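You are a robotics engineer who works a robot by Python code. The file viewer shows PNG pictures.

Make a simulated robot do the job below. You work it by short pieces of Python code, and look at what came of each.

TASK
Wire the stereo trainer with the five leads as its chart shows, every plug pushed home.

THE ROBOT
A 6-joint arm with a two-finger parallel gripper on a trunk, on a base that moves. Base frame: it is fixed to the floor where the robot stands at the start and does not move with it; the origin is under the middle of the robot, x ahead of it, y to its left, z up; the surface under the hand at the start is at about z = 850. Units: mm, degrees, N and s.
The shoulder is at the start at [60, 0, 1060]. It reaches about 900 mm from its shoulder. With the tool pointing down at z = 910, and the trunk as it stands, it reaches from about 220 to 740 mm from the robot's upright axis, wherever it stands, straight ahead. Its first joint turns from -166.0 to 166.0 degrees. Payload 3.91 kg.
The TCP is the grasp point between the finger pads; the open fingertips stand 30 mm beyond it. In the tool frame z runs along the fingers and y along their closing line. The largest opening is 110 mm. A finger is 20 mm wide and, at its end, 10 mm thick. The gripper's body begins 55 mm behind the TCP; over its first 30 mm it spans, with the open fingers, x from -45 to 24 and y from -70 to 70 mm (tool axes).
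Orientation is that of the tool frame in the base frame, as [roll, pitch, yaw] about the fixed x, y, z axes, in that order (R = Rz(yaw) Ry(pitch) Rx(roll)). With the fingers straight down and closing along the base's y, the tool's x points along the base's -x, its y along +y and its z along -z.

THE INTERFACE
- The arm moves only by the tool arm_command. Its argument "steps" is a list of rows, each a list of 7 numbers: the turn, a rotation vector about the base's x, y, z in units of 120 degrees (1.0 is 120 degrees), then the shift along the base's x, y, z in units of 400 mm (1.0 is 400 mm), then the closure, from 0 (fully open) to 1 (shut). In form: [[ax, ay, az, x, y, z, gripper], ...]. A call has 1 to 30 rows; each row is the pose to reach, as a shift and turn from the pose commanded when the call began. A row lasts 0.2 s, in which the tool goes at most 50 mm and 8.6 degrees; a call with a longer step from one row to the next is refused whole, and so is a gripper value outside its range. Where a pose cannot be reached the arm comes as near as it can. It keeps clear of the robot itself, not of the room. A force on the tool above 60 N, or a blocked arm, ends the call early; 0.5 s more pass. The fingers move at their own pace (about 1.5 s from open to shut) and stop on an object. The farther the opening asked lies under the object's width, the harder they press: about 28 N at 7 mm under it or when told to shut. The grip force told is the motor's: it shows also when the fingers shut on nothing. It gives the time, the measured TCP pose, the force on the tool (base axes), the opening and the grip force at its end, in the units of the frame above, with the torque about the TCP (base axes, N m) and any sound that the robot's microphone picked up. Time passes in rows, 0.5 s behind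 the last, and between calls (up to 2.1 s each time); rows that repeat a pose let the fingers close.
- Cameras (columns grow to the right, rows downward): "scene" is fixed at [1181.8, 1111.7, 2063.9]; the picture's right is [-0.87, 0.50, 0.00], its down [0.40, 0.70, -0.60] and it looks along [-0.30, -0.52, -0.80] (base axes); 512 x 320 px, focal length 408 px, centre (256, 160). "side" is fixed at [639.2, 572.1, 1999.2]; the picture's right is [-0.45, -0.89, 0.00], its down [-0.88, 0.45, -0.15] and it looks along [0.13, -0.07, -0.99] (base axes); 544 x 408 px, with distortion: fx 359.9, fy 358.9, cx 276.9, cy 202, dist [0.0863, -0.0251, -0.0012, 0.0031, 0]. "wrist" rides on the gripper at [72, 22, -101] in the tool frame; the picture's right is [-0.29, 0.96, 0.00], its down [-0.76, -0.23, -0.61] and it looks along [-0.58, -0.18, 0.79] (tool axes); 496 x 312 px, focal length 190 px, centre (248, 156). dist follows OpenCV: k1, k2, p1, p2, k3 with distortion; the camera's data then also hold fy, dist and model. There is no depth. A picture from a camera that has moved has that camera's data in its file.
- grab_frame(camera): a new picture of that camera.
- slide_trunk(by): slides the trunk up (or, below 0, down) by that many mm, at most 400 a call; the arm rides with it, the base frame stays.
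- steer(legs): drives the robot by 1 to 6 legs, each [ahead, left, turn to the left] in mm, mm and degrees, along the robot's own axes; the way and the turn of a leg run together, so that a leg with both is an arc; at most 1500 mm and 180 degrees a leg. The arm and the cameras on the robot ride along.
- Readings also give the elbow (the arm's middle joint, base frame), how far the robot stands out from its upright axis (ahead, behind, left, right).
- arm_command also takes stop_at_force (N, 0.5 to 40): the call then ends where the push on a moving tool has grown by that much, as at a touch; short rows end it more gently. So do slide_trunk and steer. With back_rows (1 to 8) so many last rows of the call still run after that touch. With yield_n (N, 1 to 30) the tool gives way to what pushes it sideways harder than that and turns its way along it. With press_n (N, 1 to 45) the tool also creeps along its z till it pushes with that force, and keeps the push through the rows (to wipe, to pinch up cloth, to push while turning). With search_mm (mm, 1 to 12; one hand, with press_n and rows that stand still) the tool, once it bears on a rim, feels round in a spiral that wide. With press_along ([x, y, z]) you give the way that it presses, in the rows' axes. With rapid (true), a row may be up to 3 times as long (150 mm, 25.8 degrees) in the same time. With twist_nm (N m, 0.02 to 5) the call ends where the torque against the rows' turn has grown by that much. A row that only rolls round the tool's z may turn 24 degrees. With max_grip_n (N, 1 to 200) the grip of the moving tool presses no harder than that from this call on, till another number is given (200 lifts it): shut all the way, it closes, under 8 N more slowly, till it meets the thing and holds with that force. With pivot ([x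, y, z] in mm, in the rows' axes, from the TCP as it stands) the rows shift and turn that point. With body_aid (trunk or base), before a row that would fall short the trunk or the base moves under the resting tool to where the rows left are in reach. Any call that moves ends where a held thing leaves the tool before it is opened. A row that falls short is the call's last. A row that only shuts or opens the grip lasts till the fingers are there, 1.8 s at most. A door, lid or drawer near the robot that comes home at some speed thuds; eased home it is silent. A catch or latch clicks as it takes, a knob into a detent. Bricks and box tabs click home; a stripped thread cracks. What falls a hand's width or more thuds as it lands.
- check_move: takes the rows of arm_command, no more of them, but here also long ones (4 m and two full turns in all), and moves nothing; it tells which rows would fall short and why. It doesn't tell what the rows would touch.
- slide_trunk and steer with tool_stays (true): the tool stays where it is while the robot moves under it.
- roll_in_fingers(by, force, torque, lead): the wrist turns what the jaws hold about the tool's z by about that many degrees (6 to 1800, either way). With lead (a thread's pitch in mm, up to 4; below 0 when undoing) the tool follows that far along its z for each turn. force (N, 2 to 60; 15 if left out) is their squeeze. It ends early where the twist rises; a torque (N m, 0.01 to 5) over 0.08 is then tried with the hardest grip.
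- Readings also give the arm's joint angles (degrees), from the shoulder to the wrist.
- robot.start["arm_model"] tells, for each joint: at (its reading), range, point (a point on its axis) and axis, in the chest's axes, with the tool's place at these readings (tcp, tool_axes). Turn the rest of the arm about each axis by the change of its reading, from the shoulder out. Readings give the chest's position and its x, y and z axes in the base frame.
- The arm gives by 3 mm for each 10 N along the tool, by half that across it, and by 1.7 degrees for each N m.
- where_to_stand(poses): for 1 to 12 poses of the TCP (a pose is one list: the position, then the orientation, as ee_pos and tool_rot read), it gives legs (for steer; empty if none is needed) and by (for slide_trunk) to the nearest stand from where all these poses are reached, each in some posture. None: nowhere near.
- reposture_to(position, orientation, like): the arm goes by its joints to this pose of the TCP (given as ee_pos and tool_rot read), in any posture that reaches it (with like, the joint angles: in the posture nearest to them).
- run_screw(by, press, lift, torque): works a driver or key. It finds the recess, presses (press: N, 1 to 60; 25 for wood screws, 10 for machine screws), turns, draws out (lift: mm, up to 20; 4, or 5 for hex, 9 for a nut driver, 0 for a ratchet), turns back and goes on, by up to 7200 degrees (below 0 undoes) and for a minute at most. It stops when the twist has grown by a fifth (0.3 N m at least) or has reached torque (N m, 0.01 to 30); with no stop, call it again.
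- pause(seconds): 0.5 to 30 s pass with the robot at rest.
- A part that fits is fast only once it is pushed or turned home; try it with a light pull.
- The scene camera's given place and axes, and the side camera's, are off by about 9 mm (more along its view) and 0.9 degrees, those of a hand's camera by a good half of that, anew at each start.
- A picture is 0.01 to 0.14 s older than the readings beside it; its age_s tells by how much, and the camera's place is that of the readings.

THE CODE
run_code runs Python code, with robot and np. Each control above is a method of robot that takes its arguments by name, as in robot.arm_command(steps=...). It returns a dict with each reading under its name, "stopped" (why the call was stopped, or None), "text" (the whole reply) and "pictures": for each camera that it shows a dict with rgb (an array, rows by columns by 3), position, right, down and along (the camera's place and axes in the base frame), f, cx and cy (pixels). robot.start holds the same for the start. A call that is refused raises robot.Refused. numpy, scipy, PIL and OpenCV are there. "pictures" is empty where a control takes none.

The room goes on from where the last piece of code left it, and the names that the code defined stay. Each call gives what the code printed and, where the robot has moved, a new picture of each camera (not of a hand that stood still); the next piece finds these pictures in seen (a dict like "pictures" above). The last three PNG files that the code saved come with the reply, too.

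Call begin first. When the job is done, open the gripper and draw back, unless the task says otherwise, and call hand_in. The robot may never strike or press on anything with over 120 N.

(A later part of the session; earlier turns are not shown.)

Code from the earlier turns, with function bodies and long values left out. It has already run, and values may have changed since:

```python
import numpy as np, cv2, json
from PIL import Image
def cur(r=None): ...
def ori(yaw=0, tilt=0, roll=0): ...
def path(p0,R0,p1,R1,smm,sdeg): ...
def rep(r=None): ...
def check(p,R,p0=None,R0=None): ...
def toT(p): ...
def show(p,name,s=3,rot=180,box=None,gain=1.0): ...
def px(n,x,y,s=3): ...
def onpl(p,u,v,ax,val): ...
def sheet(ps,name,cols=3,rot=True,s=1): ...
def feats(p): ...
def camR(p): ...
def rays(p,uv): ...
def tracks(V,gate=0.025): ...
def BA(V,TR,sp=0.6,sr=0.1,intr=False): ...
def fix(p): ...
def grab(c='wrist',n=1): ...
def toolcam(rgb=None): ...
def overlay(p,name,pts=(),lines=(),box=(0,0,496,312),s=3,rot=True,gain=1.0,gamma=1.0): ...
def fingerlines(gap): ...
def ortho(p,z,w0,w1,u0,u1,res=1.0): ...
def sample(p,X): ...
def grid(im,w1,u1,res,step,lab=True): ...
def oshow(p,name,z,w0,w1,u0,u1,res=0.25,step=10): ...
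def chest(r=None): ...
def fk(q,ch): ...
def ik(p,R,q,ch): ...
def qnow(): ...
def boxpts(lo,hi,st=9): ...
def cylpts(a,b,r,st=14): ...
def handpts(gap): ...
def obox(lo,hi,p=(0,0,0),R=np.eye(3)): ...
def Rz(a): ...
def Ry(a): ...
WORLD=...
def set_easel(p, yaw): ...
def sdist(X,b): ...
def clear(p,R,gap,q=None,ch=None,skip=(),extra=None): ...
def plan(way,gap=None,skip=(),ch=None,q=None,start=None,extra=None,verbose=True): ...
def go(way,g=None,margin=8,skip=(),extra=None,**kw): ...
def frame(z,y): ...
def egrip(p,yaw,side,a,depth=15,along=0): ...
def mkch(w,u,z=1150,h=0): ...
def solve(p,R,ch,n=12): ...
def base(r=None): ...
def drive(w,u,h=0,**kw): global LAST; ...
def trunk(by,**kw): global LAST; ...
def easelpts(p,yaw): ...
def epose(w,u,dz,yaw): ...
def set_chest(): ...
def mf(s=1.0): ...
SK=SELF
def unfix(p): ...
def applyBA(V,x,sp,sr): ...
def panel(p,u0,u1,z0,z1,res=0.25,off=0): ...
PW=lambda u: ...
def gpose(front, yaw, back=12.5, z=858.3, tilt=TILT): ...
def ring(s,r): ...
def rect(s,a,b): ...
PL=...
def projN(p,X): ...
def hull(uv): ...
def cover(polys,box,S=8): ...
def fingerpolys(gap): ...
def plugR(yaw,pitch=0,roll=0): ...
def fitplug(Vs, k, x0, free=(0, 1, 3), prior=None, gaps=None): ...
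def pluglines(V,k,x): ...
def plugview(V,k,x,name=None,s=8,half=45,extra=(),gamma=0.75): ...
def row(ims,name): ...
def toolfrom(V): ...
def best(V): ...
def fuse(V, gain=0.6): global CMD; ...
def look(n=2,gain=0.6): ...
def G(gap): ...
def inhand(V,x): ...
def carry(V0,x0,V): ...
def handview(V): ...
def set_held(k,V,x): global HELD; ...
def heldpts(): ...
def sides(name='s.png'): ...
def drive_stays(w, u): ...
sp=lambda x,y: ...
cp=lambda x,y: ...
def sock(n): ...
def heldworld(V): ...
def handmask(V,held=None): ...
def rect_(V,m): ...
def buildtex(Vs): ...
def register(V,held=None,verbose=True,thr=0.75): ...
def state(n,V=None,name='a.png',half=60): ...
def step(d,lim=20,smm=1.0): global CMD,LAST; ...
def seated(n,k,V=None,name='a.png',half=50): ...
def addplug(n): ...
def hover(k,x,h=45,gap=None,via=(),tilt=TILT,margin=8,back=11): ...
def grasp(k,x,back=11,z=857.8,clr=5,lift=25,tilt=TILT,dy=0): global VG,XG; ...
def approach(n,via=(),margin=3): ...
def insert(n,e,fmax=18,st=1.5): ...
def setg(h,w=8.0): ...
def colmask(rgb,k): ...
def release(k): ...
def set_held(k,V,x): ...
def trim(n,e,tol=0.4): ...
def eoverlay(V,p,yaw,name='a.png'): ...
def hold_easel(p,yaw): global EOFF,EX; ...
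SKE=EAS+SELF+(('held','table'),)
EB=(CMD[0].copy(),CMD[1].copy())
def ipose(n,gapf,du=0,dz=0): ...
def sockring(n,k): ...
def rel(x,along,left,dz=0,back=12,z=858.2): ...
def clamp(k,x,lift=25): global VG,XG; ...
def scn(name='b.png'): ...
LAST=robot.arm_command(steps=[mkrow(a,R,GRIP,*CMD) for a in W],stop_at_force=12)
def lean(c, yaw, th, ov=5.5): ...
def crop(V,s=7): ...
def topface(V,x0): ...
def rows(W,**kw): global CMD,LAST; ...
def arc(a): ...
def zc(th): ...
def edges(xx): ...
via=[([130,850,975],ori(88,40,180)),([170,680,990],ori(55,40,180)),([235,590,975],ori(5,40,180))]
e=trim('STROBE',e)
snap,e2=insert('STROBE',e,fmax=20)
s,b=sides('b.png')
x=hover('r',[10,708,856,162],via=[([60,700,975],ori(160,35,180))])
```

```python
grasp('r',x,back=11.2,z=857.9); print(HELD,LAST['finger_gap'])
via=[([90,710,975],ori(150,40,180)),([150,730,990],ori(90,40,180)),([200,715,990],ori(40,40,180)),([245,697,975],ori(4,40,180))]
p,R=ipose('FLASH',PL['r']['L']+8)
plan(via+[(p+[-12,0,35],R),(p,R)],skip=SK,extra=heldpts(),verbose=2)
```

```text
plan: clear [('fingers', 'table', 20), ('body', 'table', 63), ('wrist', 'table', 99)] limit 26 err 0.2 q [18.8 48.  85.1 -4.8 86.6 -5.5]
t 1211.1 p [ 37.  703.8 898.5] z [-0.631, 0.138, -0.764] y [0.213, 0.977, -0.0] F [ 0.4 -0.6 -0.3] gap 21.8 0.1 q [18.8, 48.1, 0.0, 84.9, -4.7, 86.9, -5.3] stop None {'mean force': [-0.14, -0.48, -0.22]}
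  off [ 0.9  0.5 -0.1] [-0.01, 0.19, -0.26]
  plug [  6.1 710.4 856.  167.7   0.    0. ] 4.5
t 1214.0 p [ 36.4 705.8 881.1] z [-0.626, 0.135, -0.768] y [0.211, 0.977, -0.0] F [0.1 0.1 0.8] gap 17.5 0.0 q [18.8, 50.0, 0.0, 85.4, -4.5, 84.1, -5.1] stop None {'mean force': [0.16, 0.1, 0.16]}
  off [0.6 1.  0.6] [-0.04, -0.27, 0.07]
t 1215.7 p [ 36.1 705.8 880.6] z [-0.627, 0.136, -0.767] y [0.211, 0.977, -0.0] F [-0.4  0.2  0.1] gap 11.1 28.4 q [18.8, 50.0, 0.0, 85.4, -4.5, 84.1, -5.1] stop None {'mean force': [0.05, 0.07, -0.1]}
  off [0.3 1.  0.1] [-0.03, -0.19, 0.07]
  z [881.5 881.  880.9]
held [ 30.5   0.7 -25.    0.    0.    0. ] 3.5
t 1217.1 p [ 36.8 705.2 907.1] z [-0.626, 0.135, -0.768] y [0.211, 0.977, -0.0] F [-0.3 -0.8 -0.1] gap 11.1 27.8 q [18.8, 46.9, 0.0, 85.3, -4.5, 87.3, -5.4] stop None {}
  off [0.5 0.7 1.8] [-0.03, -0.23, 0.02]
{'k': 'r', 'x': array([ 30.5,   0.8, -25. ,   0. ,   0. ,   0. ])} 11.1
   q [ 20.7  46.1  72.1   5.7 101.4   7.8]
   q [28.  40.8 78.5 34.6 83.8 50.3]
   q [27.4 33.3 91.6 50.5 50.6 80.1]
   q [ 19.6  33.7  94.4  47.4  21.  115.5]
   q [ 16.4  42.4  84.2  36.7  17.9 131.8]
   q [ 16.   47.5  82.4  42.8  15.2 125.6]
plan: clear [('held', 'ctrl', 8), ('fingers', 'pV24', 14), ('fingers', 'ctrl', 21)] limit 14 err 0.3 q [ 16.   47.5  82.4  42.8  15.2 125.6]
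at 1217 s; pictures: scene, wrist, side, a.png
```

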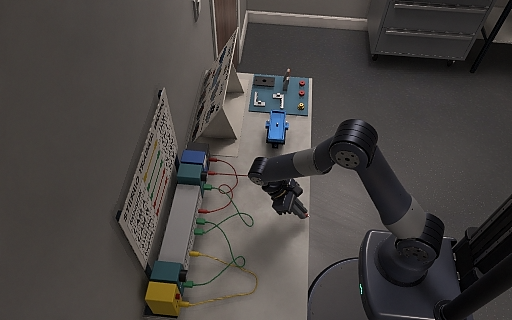

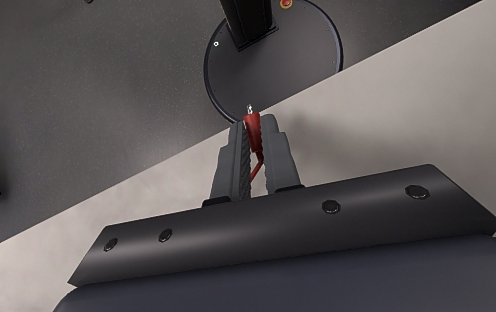

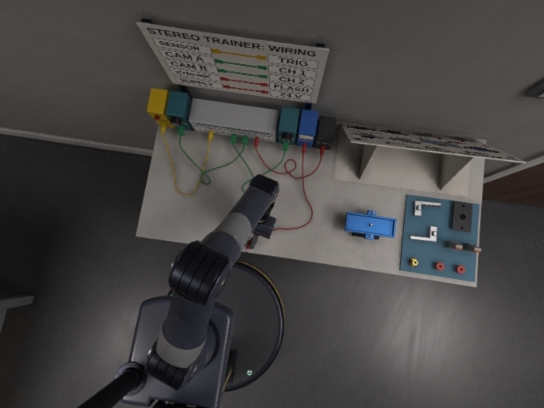

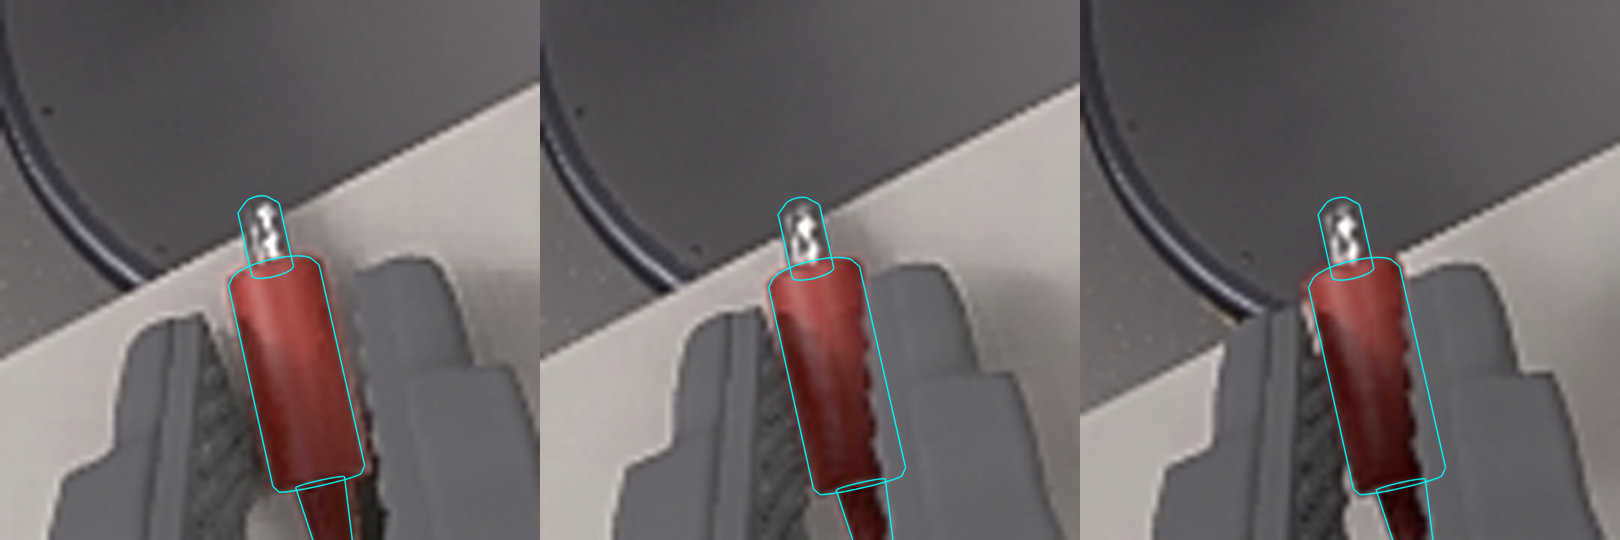

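```python
go(via,skip=SK,extra=heldpts(),smm=9,sdeg=3.5,hold=1)
e=approach('FLASH'); print(e); sides('b.png')
```

```text
plan: clear [('held', 'table', 38), ('fingers', 'table', 39), ('held', 'pV24', 66)] limit 14 err 0.0 q [ 19.6  33.7  94.4  47.4  21.  115.5]
t 1229.7 p [243.1 698.7 973.6] z [0.643, 0.044, -0.765] y [0.07, -0.998, 0.001] F [0.2 1.  0.8] gap 11.8 27.9 q [19.6, 33.6, 0.0, 94.4, 47.4, 20.9, 115.5] stop None {}
plan: clear [('held', 'ctrl', 8), ('fingers', 'pV24', 13), ('fingers', 'ctrl', 21)] limit 40 err 0.3 q [ 15.8  47.5  82.5  43.   15.  125.5]
t 1232.2 p [313.9 695.9 913.2] z [0.641, -0.002, -0.767] y [-0.003, -1.0, 0.0] F [-0.1 -0.2 -0.6] gap 11.8 28.3 q [15.9, 47.3, 0.0, 82.6, 43.0, 15.3, 125.4] stop None {'mean force': [0.52, 0.28, -0.46]}
  off [-0.6 -0.1 -0.5] [-0.01, 0.19, 0.18]
  reg n 12 px 0.08 shift [0.99, -0.92, 1.67] rot [-0.02, -0.1, -0.02] sd [0.21, 0.12, 0.19]
  tip-socket [-7.67, 0.09, 0.27] front gap 17.17 ang [0.16, -0.09, -0.03]
  off [ 1.9 -0.1  0.7] [0.01, 0.02, 0.09]
  reg n 11 px 0.06 shift [-0.05, -1.63, 0.62] rot [-0.07, -0.01, -0.01] sd [0.21, 0.11, 0.21]
  tip-socket [-1.83, -0.92, 0.3] front gap 11.33 ang [0.09, -0.02, -0.06]
[-1.8 -0.9  0.3]
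at 1233 s; pictures: scene, wrist, side, a.png, b.png
```

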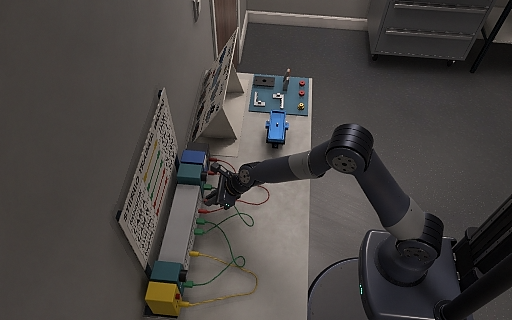

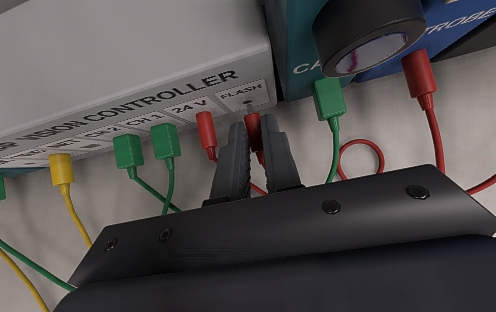

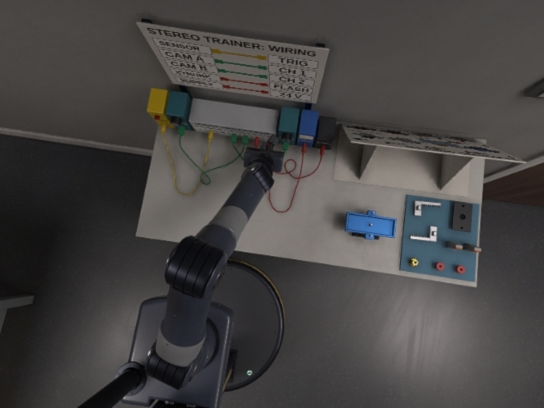

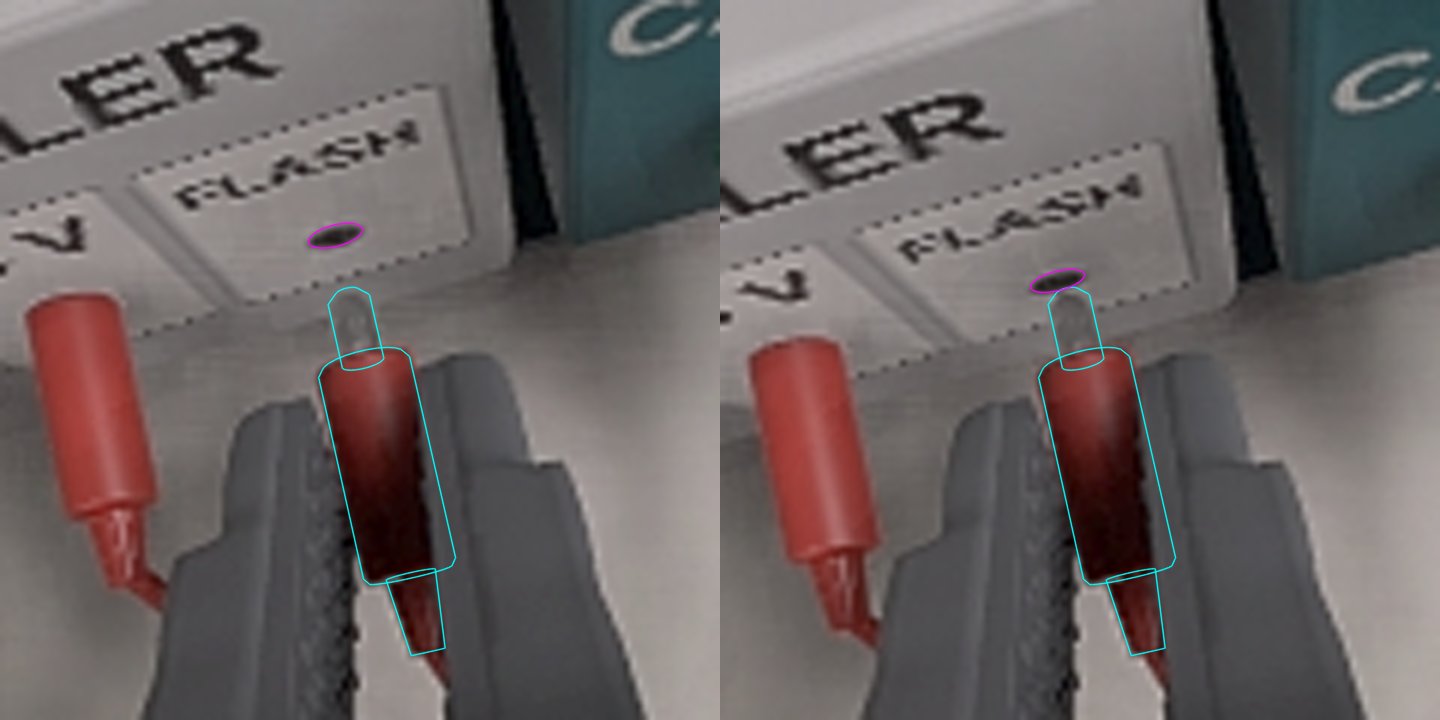

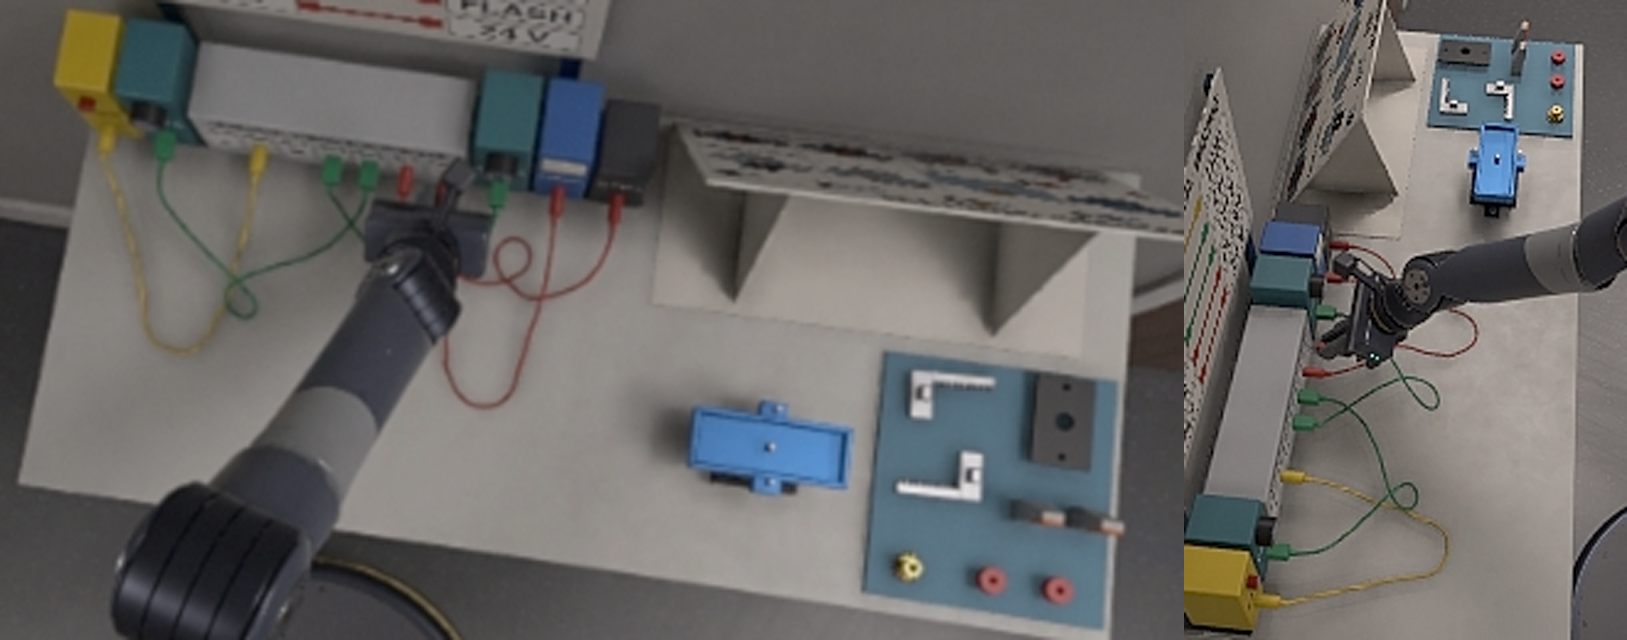

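```python
snap,e2=insert('FLASH',e,fmax=20)
if snap:
    release('r'); addplug('FLASH'); seated('FLASH','r',None,'b.png'); sides('c.png')
```

```text
p [321.5 694.7 913.7] F [-0.  -0.  -0.1] T [0.01, -0.03, -0.04]  []
  p [322.5 695.2 914.6] F [-0.9  1.6 -0.6] T [0.08, 0.07, 0.05]  []
  p [322.6 696.5 913.4] F [-2.2  0.3 -0.6] T [-0.03, 0.04, 0.0]  []
  p [324.2 694.5 914.3] F [-3.   1.2 -0.4] T [0.02, 0.06, 0.03]  []
  p [324.5 694.7 914.3] F [-3.7  0.4  0. ] T [0.01, 0.11, 0.0]  []
  p [326.9 695.7 914.1] F [-6.3  0.2  1.2] T [0.0, 0.1, -0.01]  []
  p [325.6 695.6 914.2] F [-7.9  1.3  0. ] T [0.01, 0.21, 0.04]  []
  p [325.8 695.7 914.2] F [-9.1  0.2  0.1] T [0.0, 0.22, -0.03]  []
  p [328.  695.9 914.9] F [-11.3  -0.3   2.1] T [-0.01, 0.22, -0.01]  []
  p [330.3 696.4 913.8] F [-9.2  1.1  0.9] T [0.07, 0.15, 0.03]  ['heard: snap']
  p [331.9 696.3 913.6] F [-9.5  0.1  1.6] T [-0.04, 0.21, -0.02]  []
  p [332.1 696.3 913.8] F [-13.3  -0.7   0. ] T [-0.02, 0.25, -0.03]  []
  p [332.1 696.3 913.8] F [-15.5  -0.8   0.5] T [-0.02, 0.31, 0.01]  []
  p [332.1 696.2 913.9] F [-18.1   0.4   0.4] T [0.04, 0.33, -0.01]  []
  p [332.3 696.2 913.9] F [-22.6   0.6   0.6] T [0.0, 0.43, -0.02]  []
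  snap True depth 10.6 of 9.5
  off [-8.5 -0.3 -0.8] [0.24, 0.88, -0.24]
  reg n 6 px 0.08 shift [0.18, -1.26, 1.81] rot [-0.03, -0.03, -0.02] sd [0.23, 0.16, 0.29]
  tip-socket [9.96, 0.14, 0.04] front gap -0.46 ang [-0.26, -0.85, 0.2]
  p [332.  696.5 913.5] F [-4.2 -1.6 -0.9] T [-0.06, 0.17, -0.05]  []
  p [331.9 696.4 913.4] F [-2.3  0.1 -0.8] T [-0.0, 0.14, -0.03]  []
  off [ 0.9 -0.4 -0.4] [-0.04, 0.09, -0.39]
t 1257.9 p [293.3 696.9 954.7] z [0.643, -0.008, -0.766] y [-0.012, -1.0, -0.0] F [0.1 0.1 0.6] gap 18.3 0.0 q [16.5, 40.6, 0.0, 86.3, 36.9, 17.6, 131.7] stop None {}
  off [0.6 0.4 0.7] [0.04, -0.08, -0.01]
  reg n 15 px 0.08 shift [0.21, -1.38, 1.41] rot [0.03, -0.05, -0.02] sd [0.28, 0.18, 0.16]
  seat FLASH gap -0.25 du -0.03 cost 4.3
at 1258 s; pictures: scene, wrist, side, a.png, b.png, c.png
```

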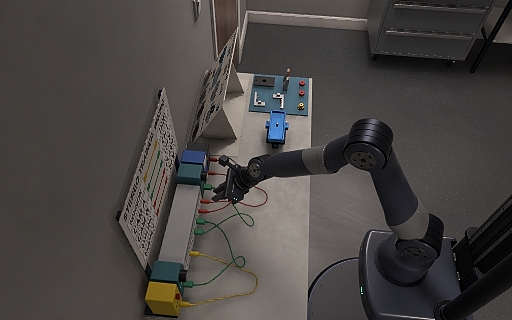

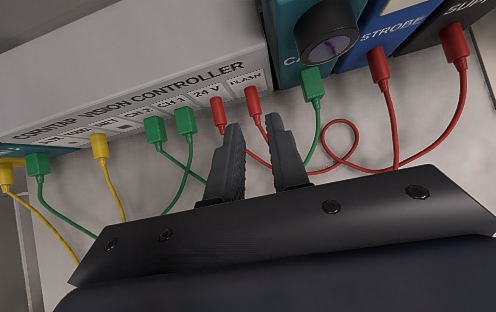

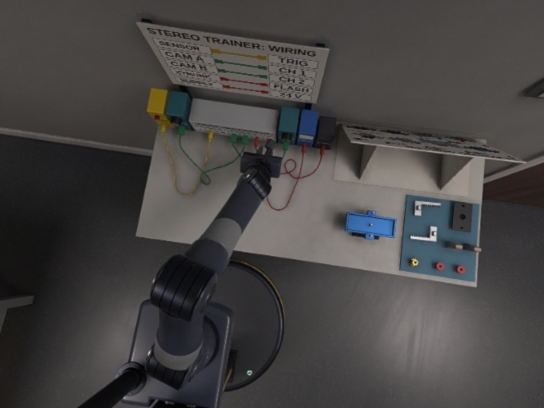

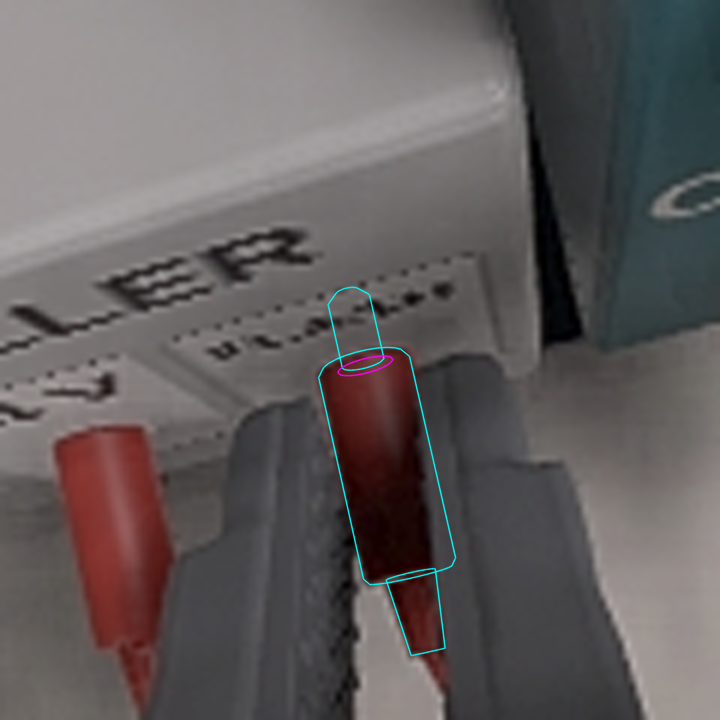

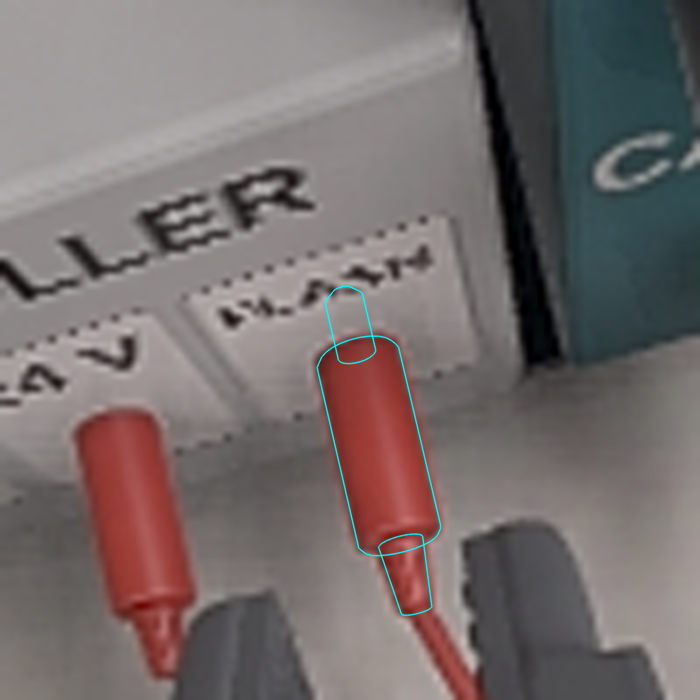

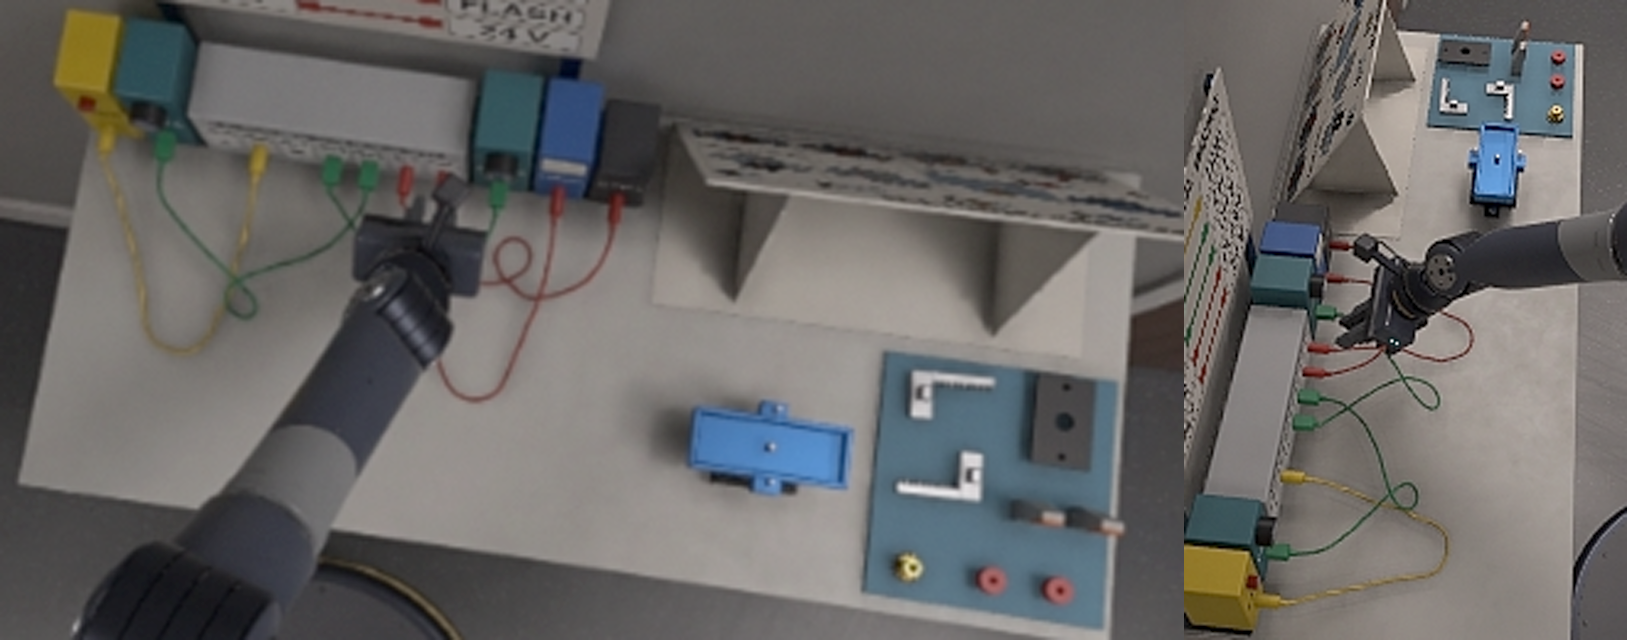

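```python
go([([215,720,1010],ori(12,45,180)),([190,740,1060],ori(14,68,180))],skip=SK,g=G(60),smm=12,sdeg=3,hold=2)
V=look(3); Image.fromarray(cv2.resize((255*(V['rgb']/255.)**0.8).astype(np.uint8),None,fx=3.2,fy=3.2,interpolation=cv2.INTER_CUBIC)).save('a.png')
s=grab('side',3); Image.fromarray(cv2.resize(s['rgb'][15:225,130:345],None,fx=5.5,fy=5.5,interpolation=cv2.INTER_CUBIC)).save('b.png')
print(EB,SKE,{k:(np.round(np.array(v[0]),0) if isinstance(v,tuple) else type(v)) for k,v in list(WORLD.items())[:0]},list(WORLD))
```

```text
plan: clear [('fingers', 'lensB', 33), ('fingers', 'pV24', 45), ('fingers', 'pCAMB', 46)] limit 38 err 0.0 q [ 25.3  20.7 113.5 111.   39.5  46.1]
t 1262.3 p [ 190.   740.  1058.7] z [0.902, 0.223, -0.37] y [0.241, -0.971, 0.003] F [ 0.1 -0.2 -1.1] gap 59.7 0.0 q [25.3, 21.0, 0.0, 113.8, 112.1, 39.9, 44.9] stop None {'mean force': [0.02, 0.17, -0.23]}
  off [-0.4 -0.5  0.1] [-0.07, -0.33, -0.08]
(array([ 313.5,  259.6, 1103.4]), array([[ 0.2, -0.9,  0.4],
       [-0.9, -0. ,  0.4],
       [-0.4, -0.5, -0.8]])) ('eboard', 'efoot', 'eg0', 'eg1', 'eh0', 'eh1', ('upper', 'chest'), ('upper', 'shoulder'), ('fore', 'shoulder'), ('held', 'table')) {} ['table', 'wall', 'chart', 'housing', 'mat', 'stand', 'eboard', 'efoot', 'eg0', 'eh0', 'eg1', 'eh1', 'chest', 'shoulder', 'supply', 'strobe', 'ctrl', 'left', 'lensB', 'lensA', 'pTRIG', 'pSUPPLY', 'pV24', 'pCAMB', 'pCH2', 'lamp', 'pSENSOR', 'pCH1', 'pCAMA', 'pSTROBE', 'pFLASH']
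at 1262 s; pictures: scene, wrist, side, a.png, b.png
```

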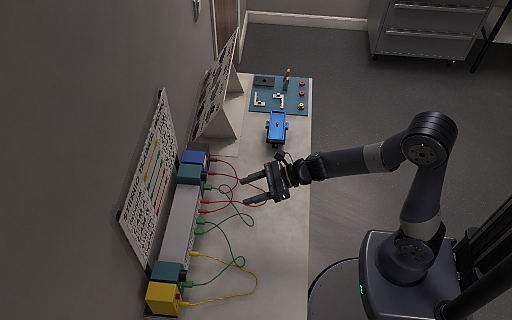

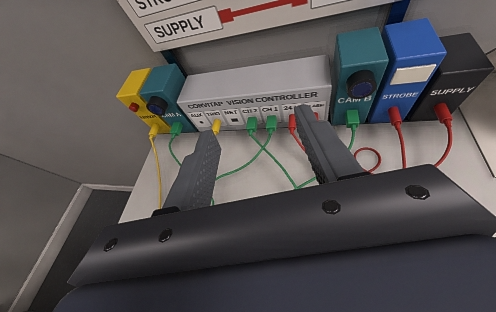

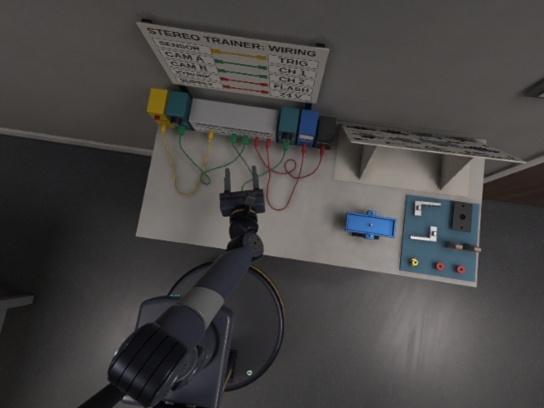

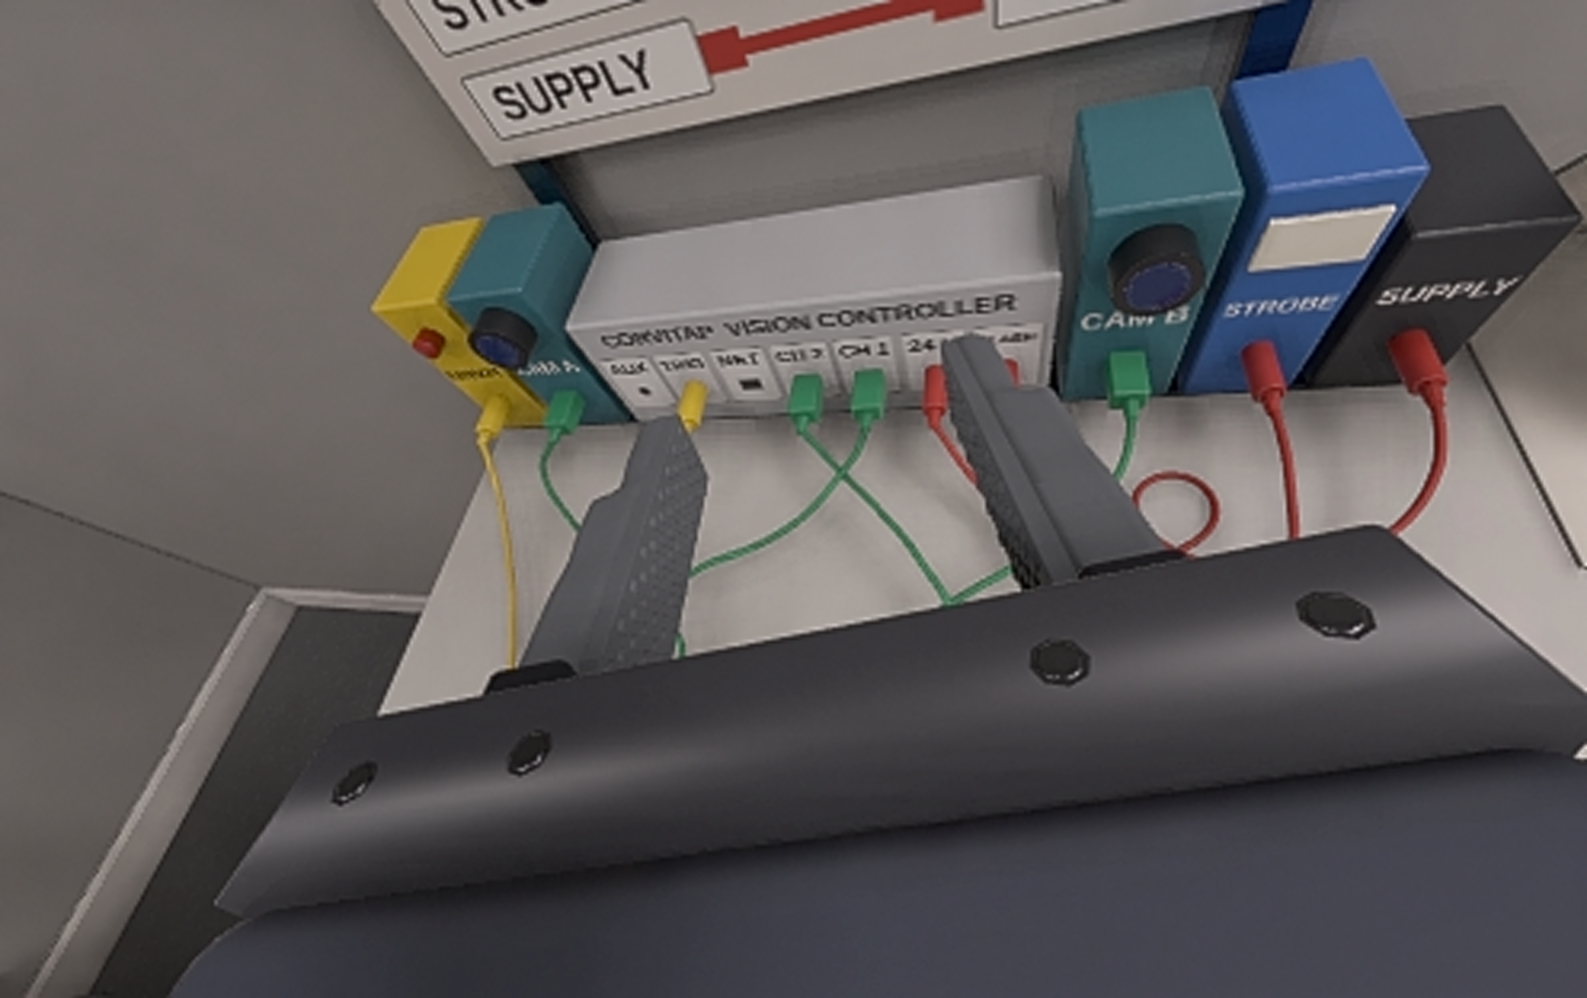

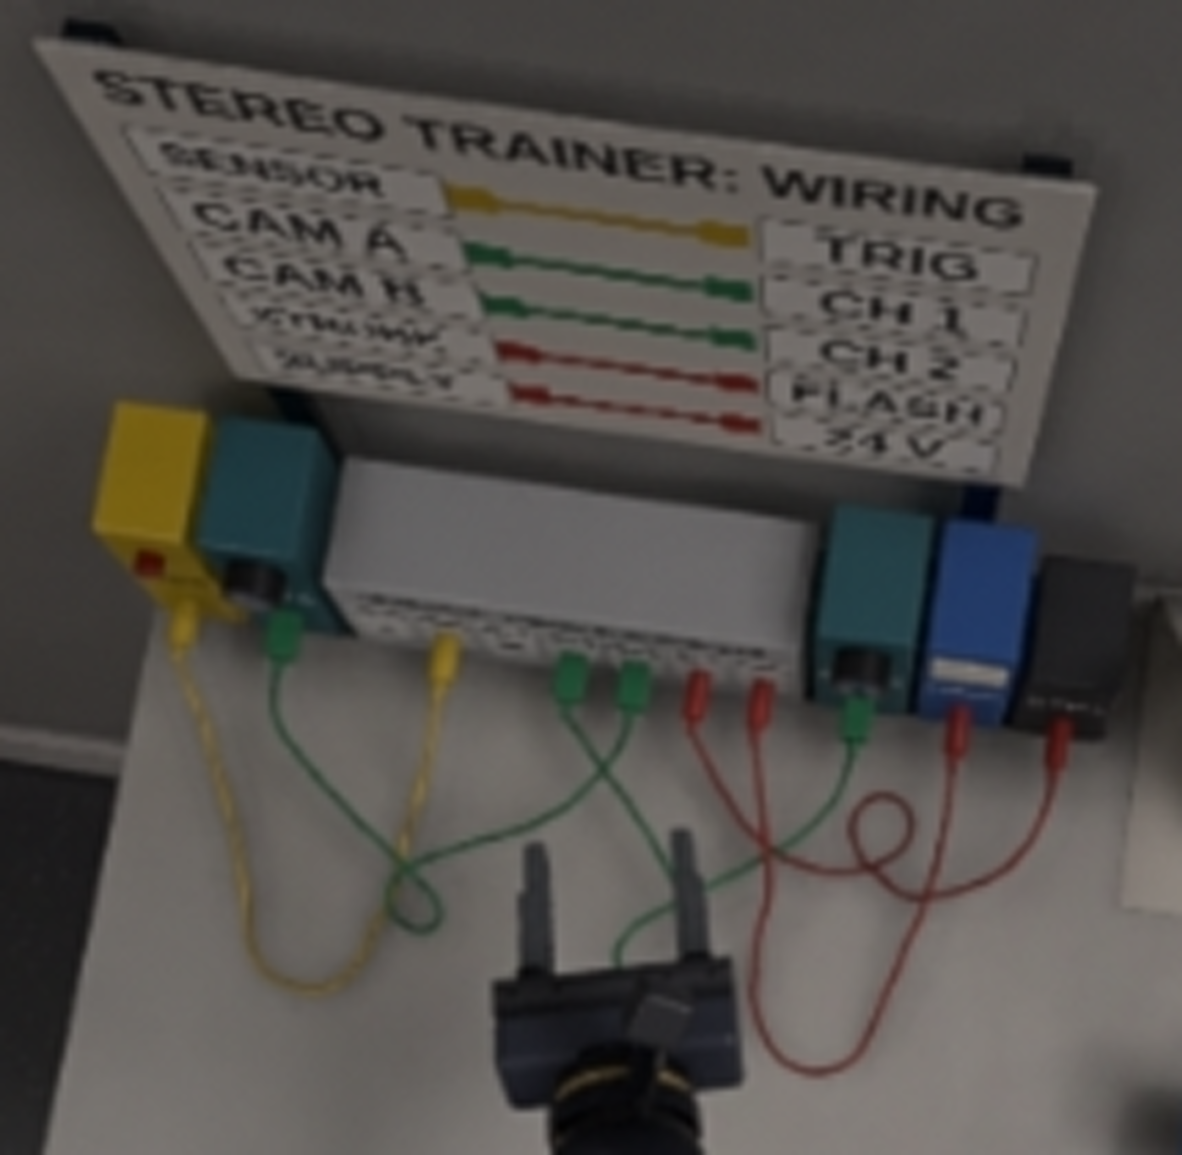

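```python
print(chest()[0],base())
way=[([170,740,1060],ori(20,40,180)),([110,780,1080],ori(60,5,180)),([90,830,1090],ori(170,0,180)),([90,830,1090],ori(270,0,180))]
go(way,skip=SK,g=G(50),smm=14,sdeg=6,hold=1)
trunk(1143-chest()[0][2]); set_chest(); print(chest()[0],cur()[0])
drive(-347,323); set_chest()
up=np.array([-0.5,0,0.866])
plan([([150,300,1210],EB[1]),(EB[0]+up*80,EB[1]),(EB[0]+up*35,EB[1])],skip=SK,verbose=2)
```

```text
[-342.9  835.1 1041.6] [-341.   831.2   -0.6]
plan: clear [('fingers', 'lensB', 150), ('wj', 'shoulder', 151), ('fingers', 'strobe', 159)] limit 38 err 0.1 q [ -0.   13.1  90.4  -0.   76.4 -90.6]
t 1274.9 p [  88.9  830.1 1088.2] z [0.002, -0.0, -1.0] y [-1.0, 0.002, -0.002] F [ 0.5 -0.   0.1] gap 50.0 0.0 q [0.2, 13.0, 0.0, 90.8, 0.1, 76.0, -90.8] stop None {}
t 1276.7 p [  89.2  829.7 1189.3] z [0.002, -0.0, -1.0] y [-1.0, 0.002, -0.002] F [-0.2 -0.8 -0.2] gap 50.0 0.1 q [0.1, 13.1, 0.0, 90.7, 0.1, 76.0, -90.8] stop None {}
[-342.4  835.1 1143. ] [  89.2  829.7 1189.3]
base [-347.2  318.    -0.4] None
t 1279.7 p [  84.6  317.2 1190.2] z [0.003, 0.0, -1.0] y [-1.0, -0.007, -0.003] F [0.4 0.1 0.3] gap 50.0 0.1 q [0.2, 13.0, 0.0, 90.7, 0.1, 76.1, -90.9] stop None {}
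   q [  17.3   13.    95.4   40.7   58.2 -132.7]
   q [  17.5   34.2   73.1   40.2   59.1 -131.9]
   q [  16.7   39.9   71.1   41.7   55.9 -134.1]
plan: clear [('fingers', 'eboard', 13), ('body', 'eboard', 56), ('cam', 'eboard', 58)] limit 38 err 0.3 q [  16.7   39.9   71.1   41.7   55.9 -134.1]
at 1280 s; pictures: scene, wrist, side
```

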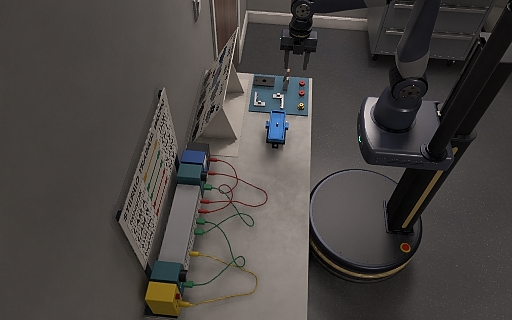

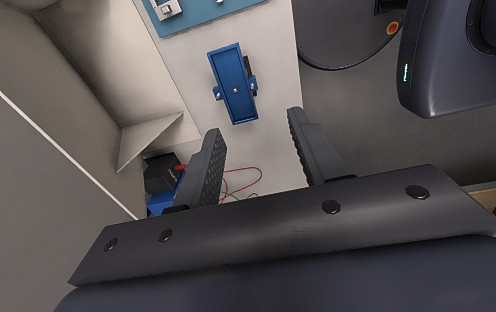

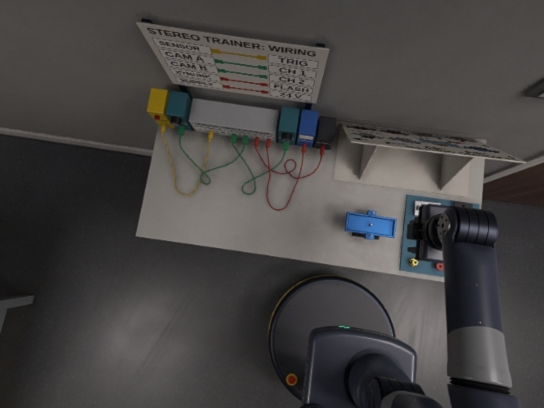

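```python
REF={'side':grab('side',4),'scene':grab('scene',4)}
Image.fromarray(cv2.resize((255*(REF['side']['rgb'][85:225,130:345]/255.)**0.75).astype(np.uint8),None,fx=6.5,fy=6.5,interpolation=cv2.INTER_CUBIC)).save('b.png')
go([([150,300,1210],EB[1]),(EB[0]+up*85,EB[1]),(EB[0]+up*50,EB[1])],skip=SK,smm=12,sdeg=3.5,hold=2)
V=look(); eoverlay(V,(453,260),180,'a.png'); eoverlay(grab('side'),(453,260),180,'c.png')
```

```text
plan: clear [('fingers', 'eboard', 13), ('body', 'eboard', 71), ('cam', 'eboard', 73)] limit 39 err 0.3 q [  16.9   38.    71.9   41.2   56.9 -133.4]
t 1287.0 p [ 290.1  259.  1145.6] z [0.448, 0.44, -0.778] y [-0.866, -0.001, -0.499] F [ 0.1 -0.4 -0.3] gap 50.0 0.1 q [17.0, 38.1, 0.0, 71.6, 41.2, 57.0, -133.6] stop None {'mean force': [-0.09, -0.05, 0.06]}
  off [ 1.7 -1.  -0.6] [0.06, -0.05, 0.08]
at 1287 s; pictures: scene, wrist, side, b.png, a.png, c.png
```

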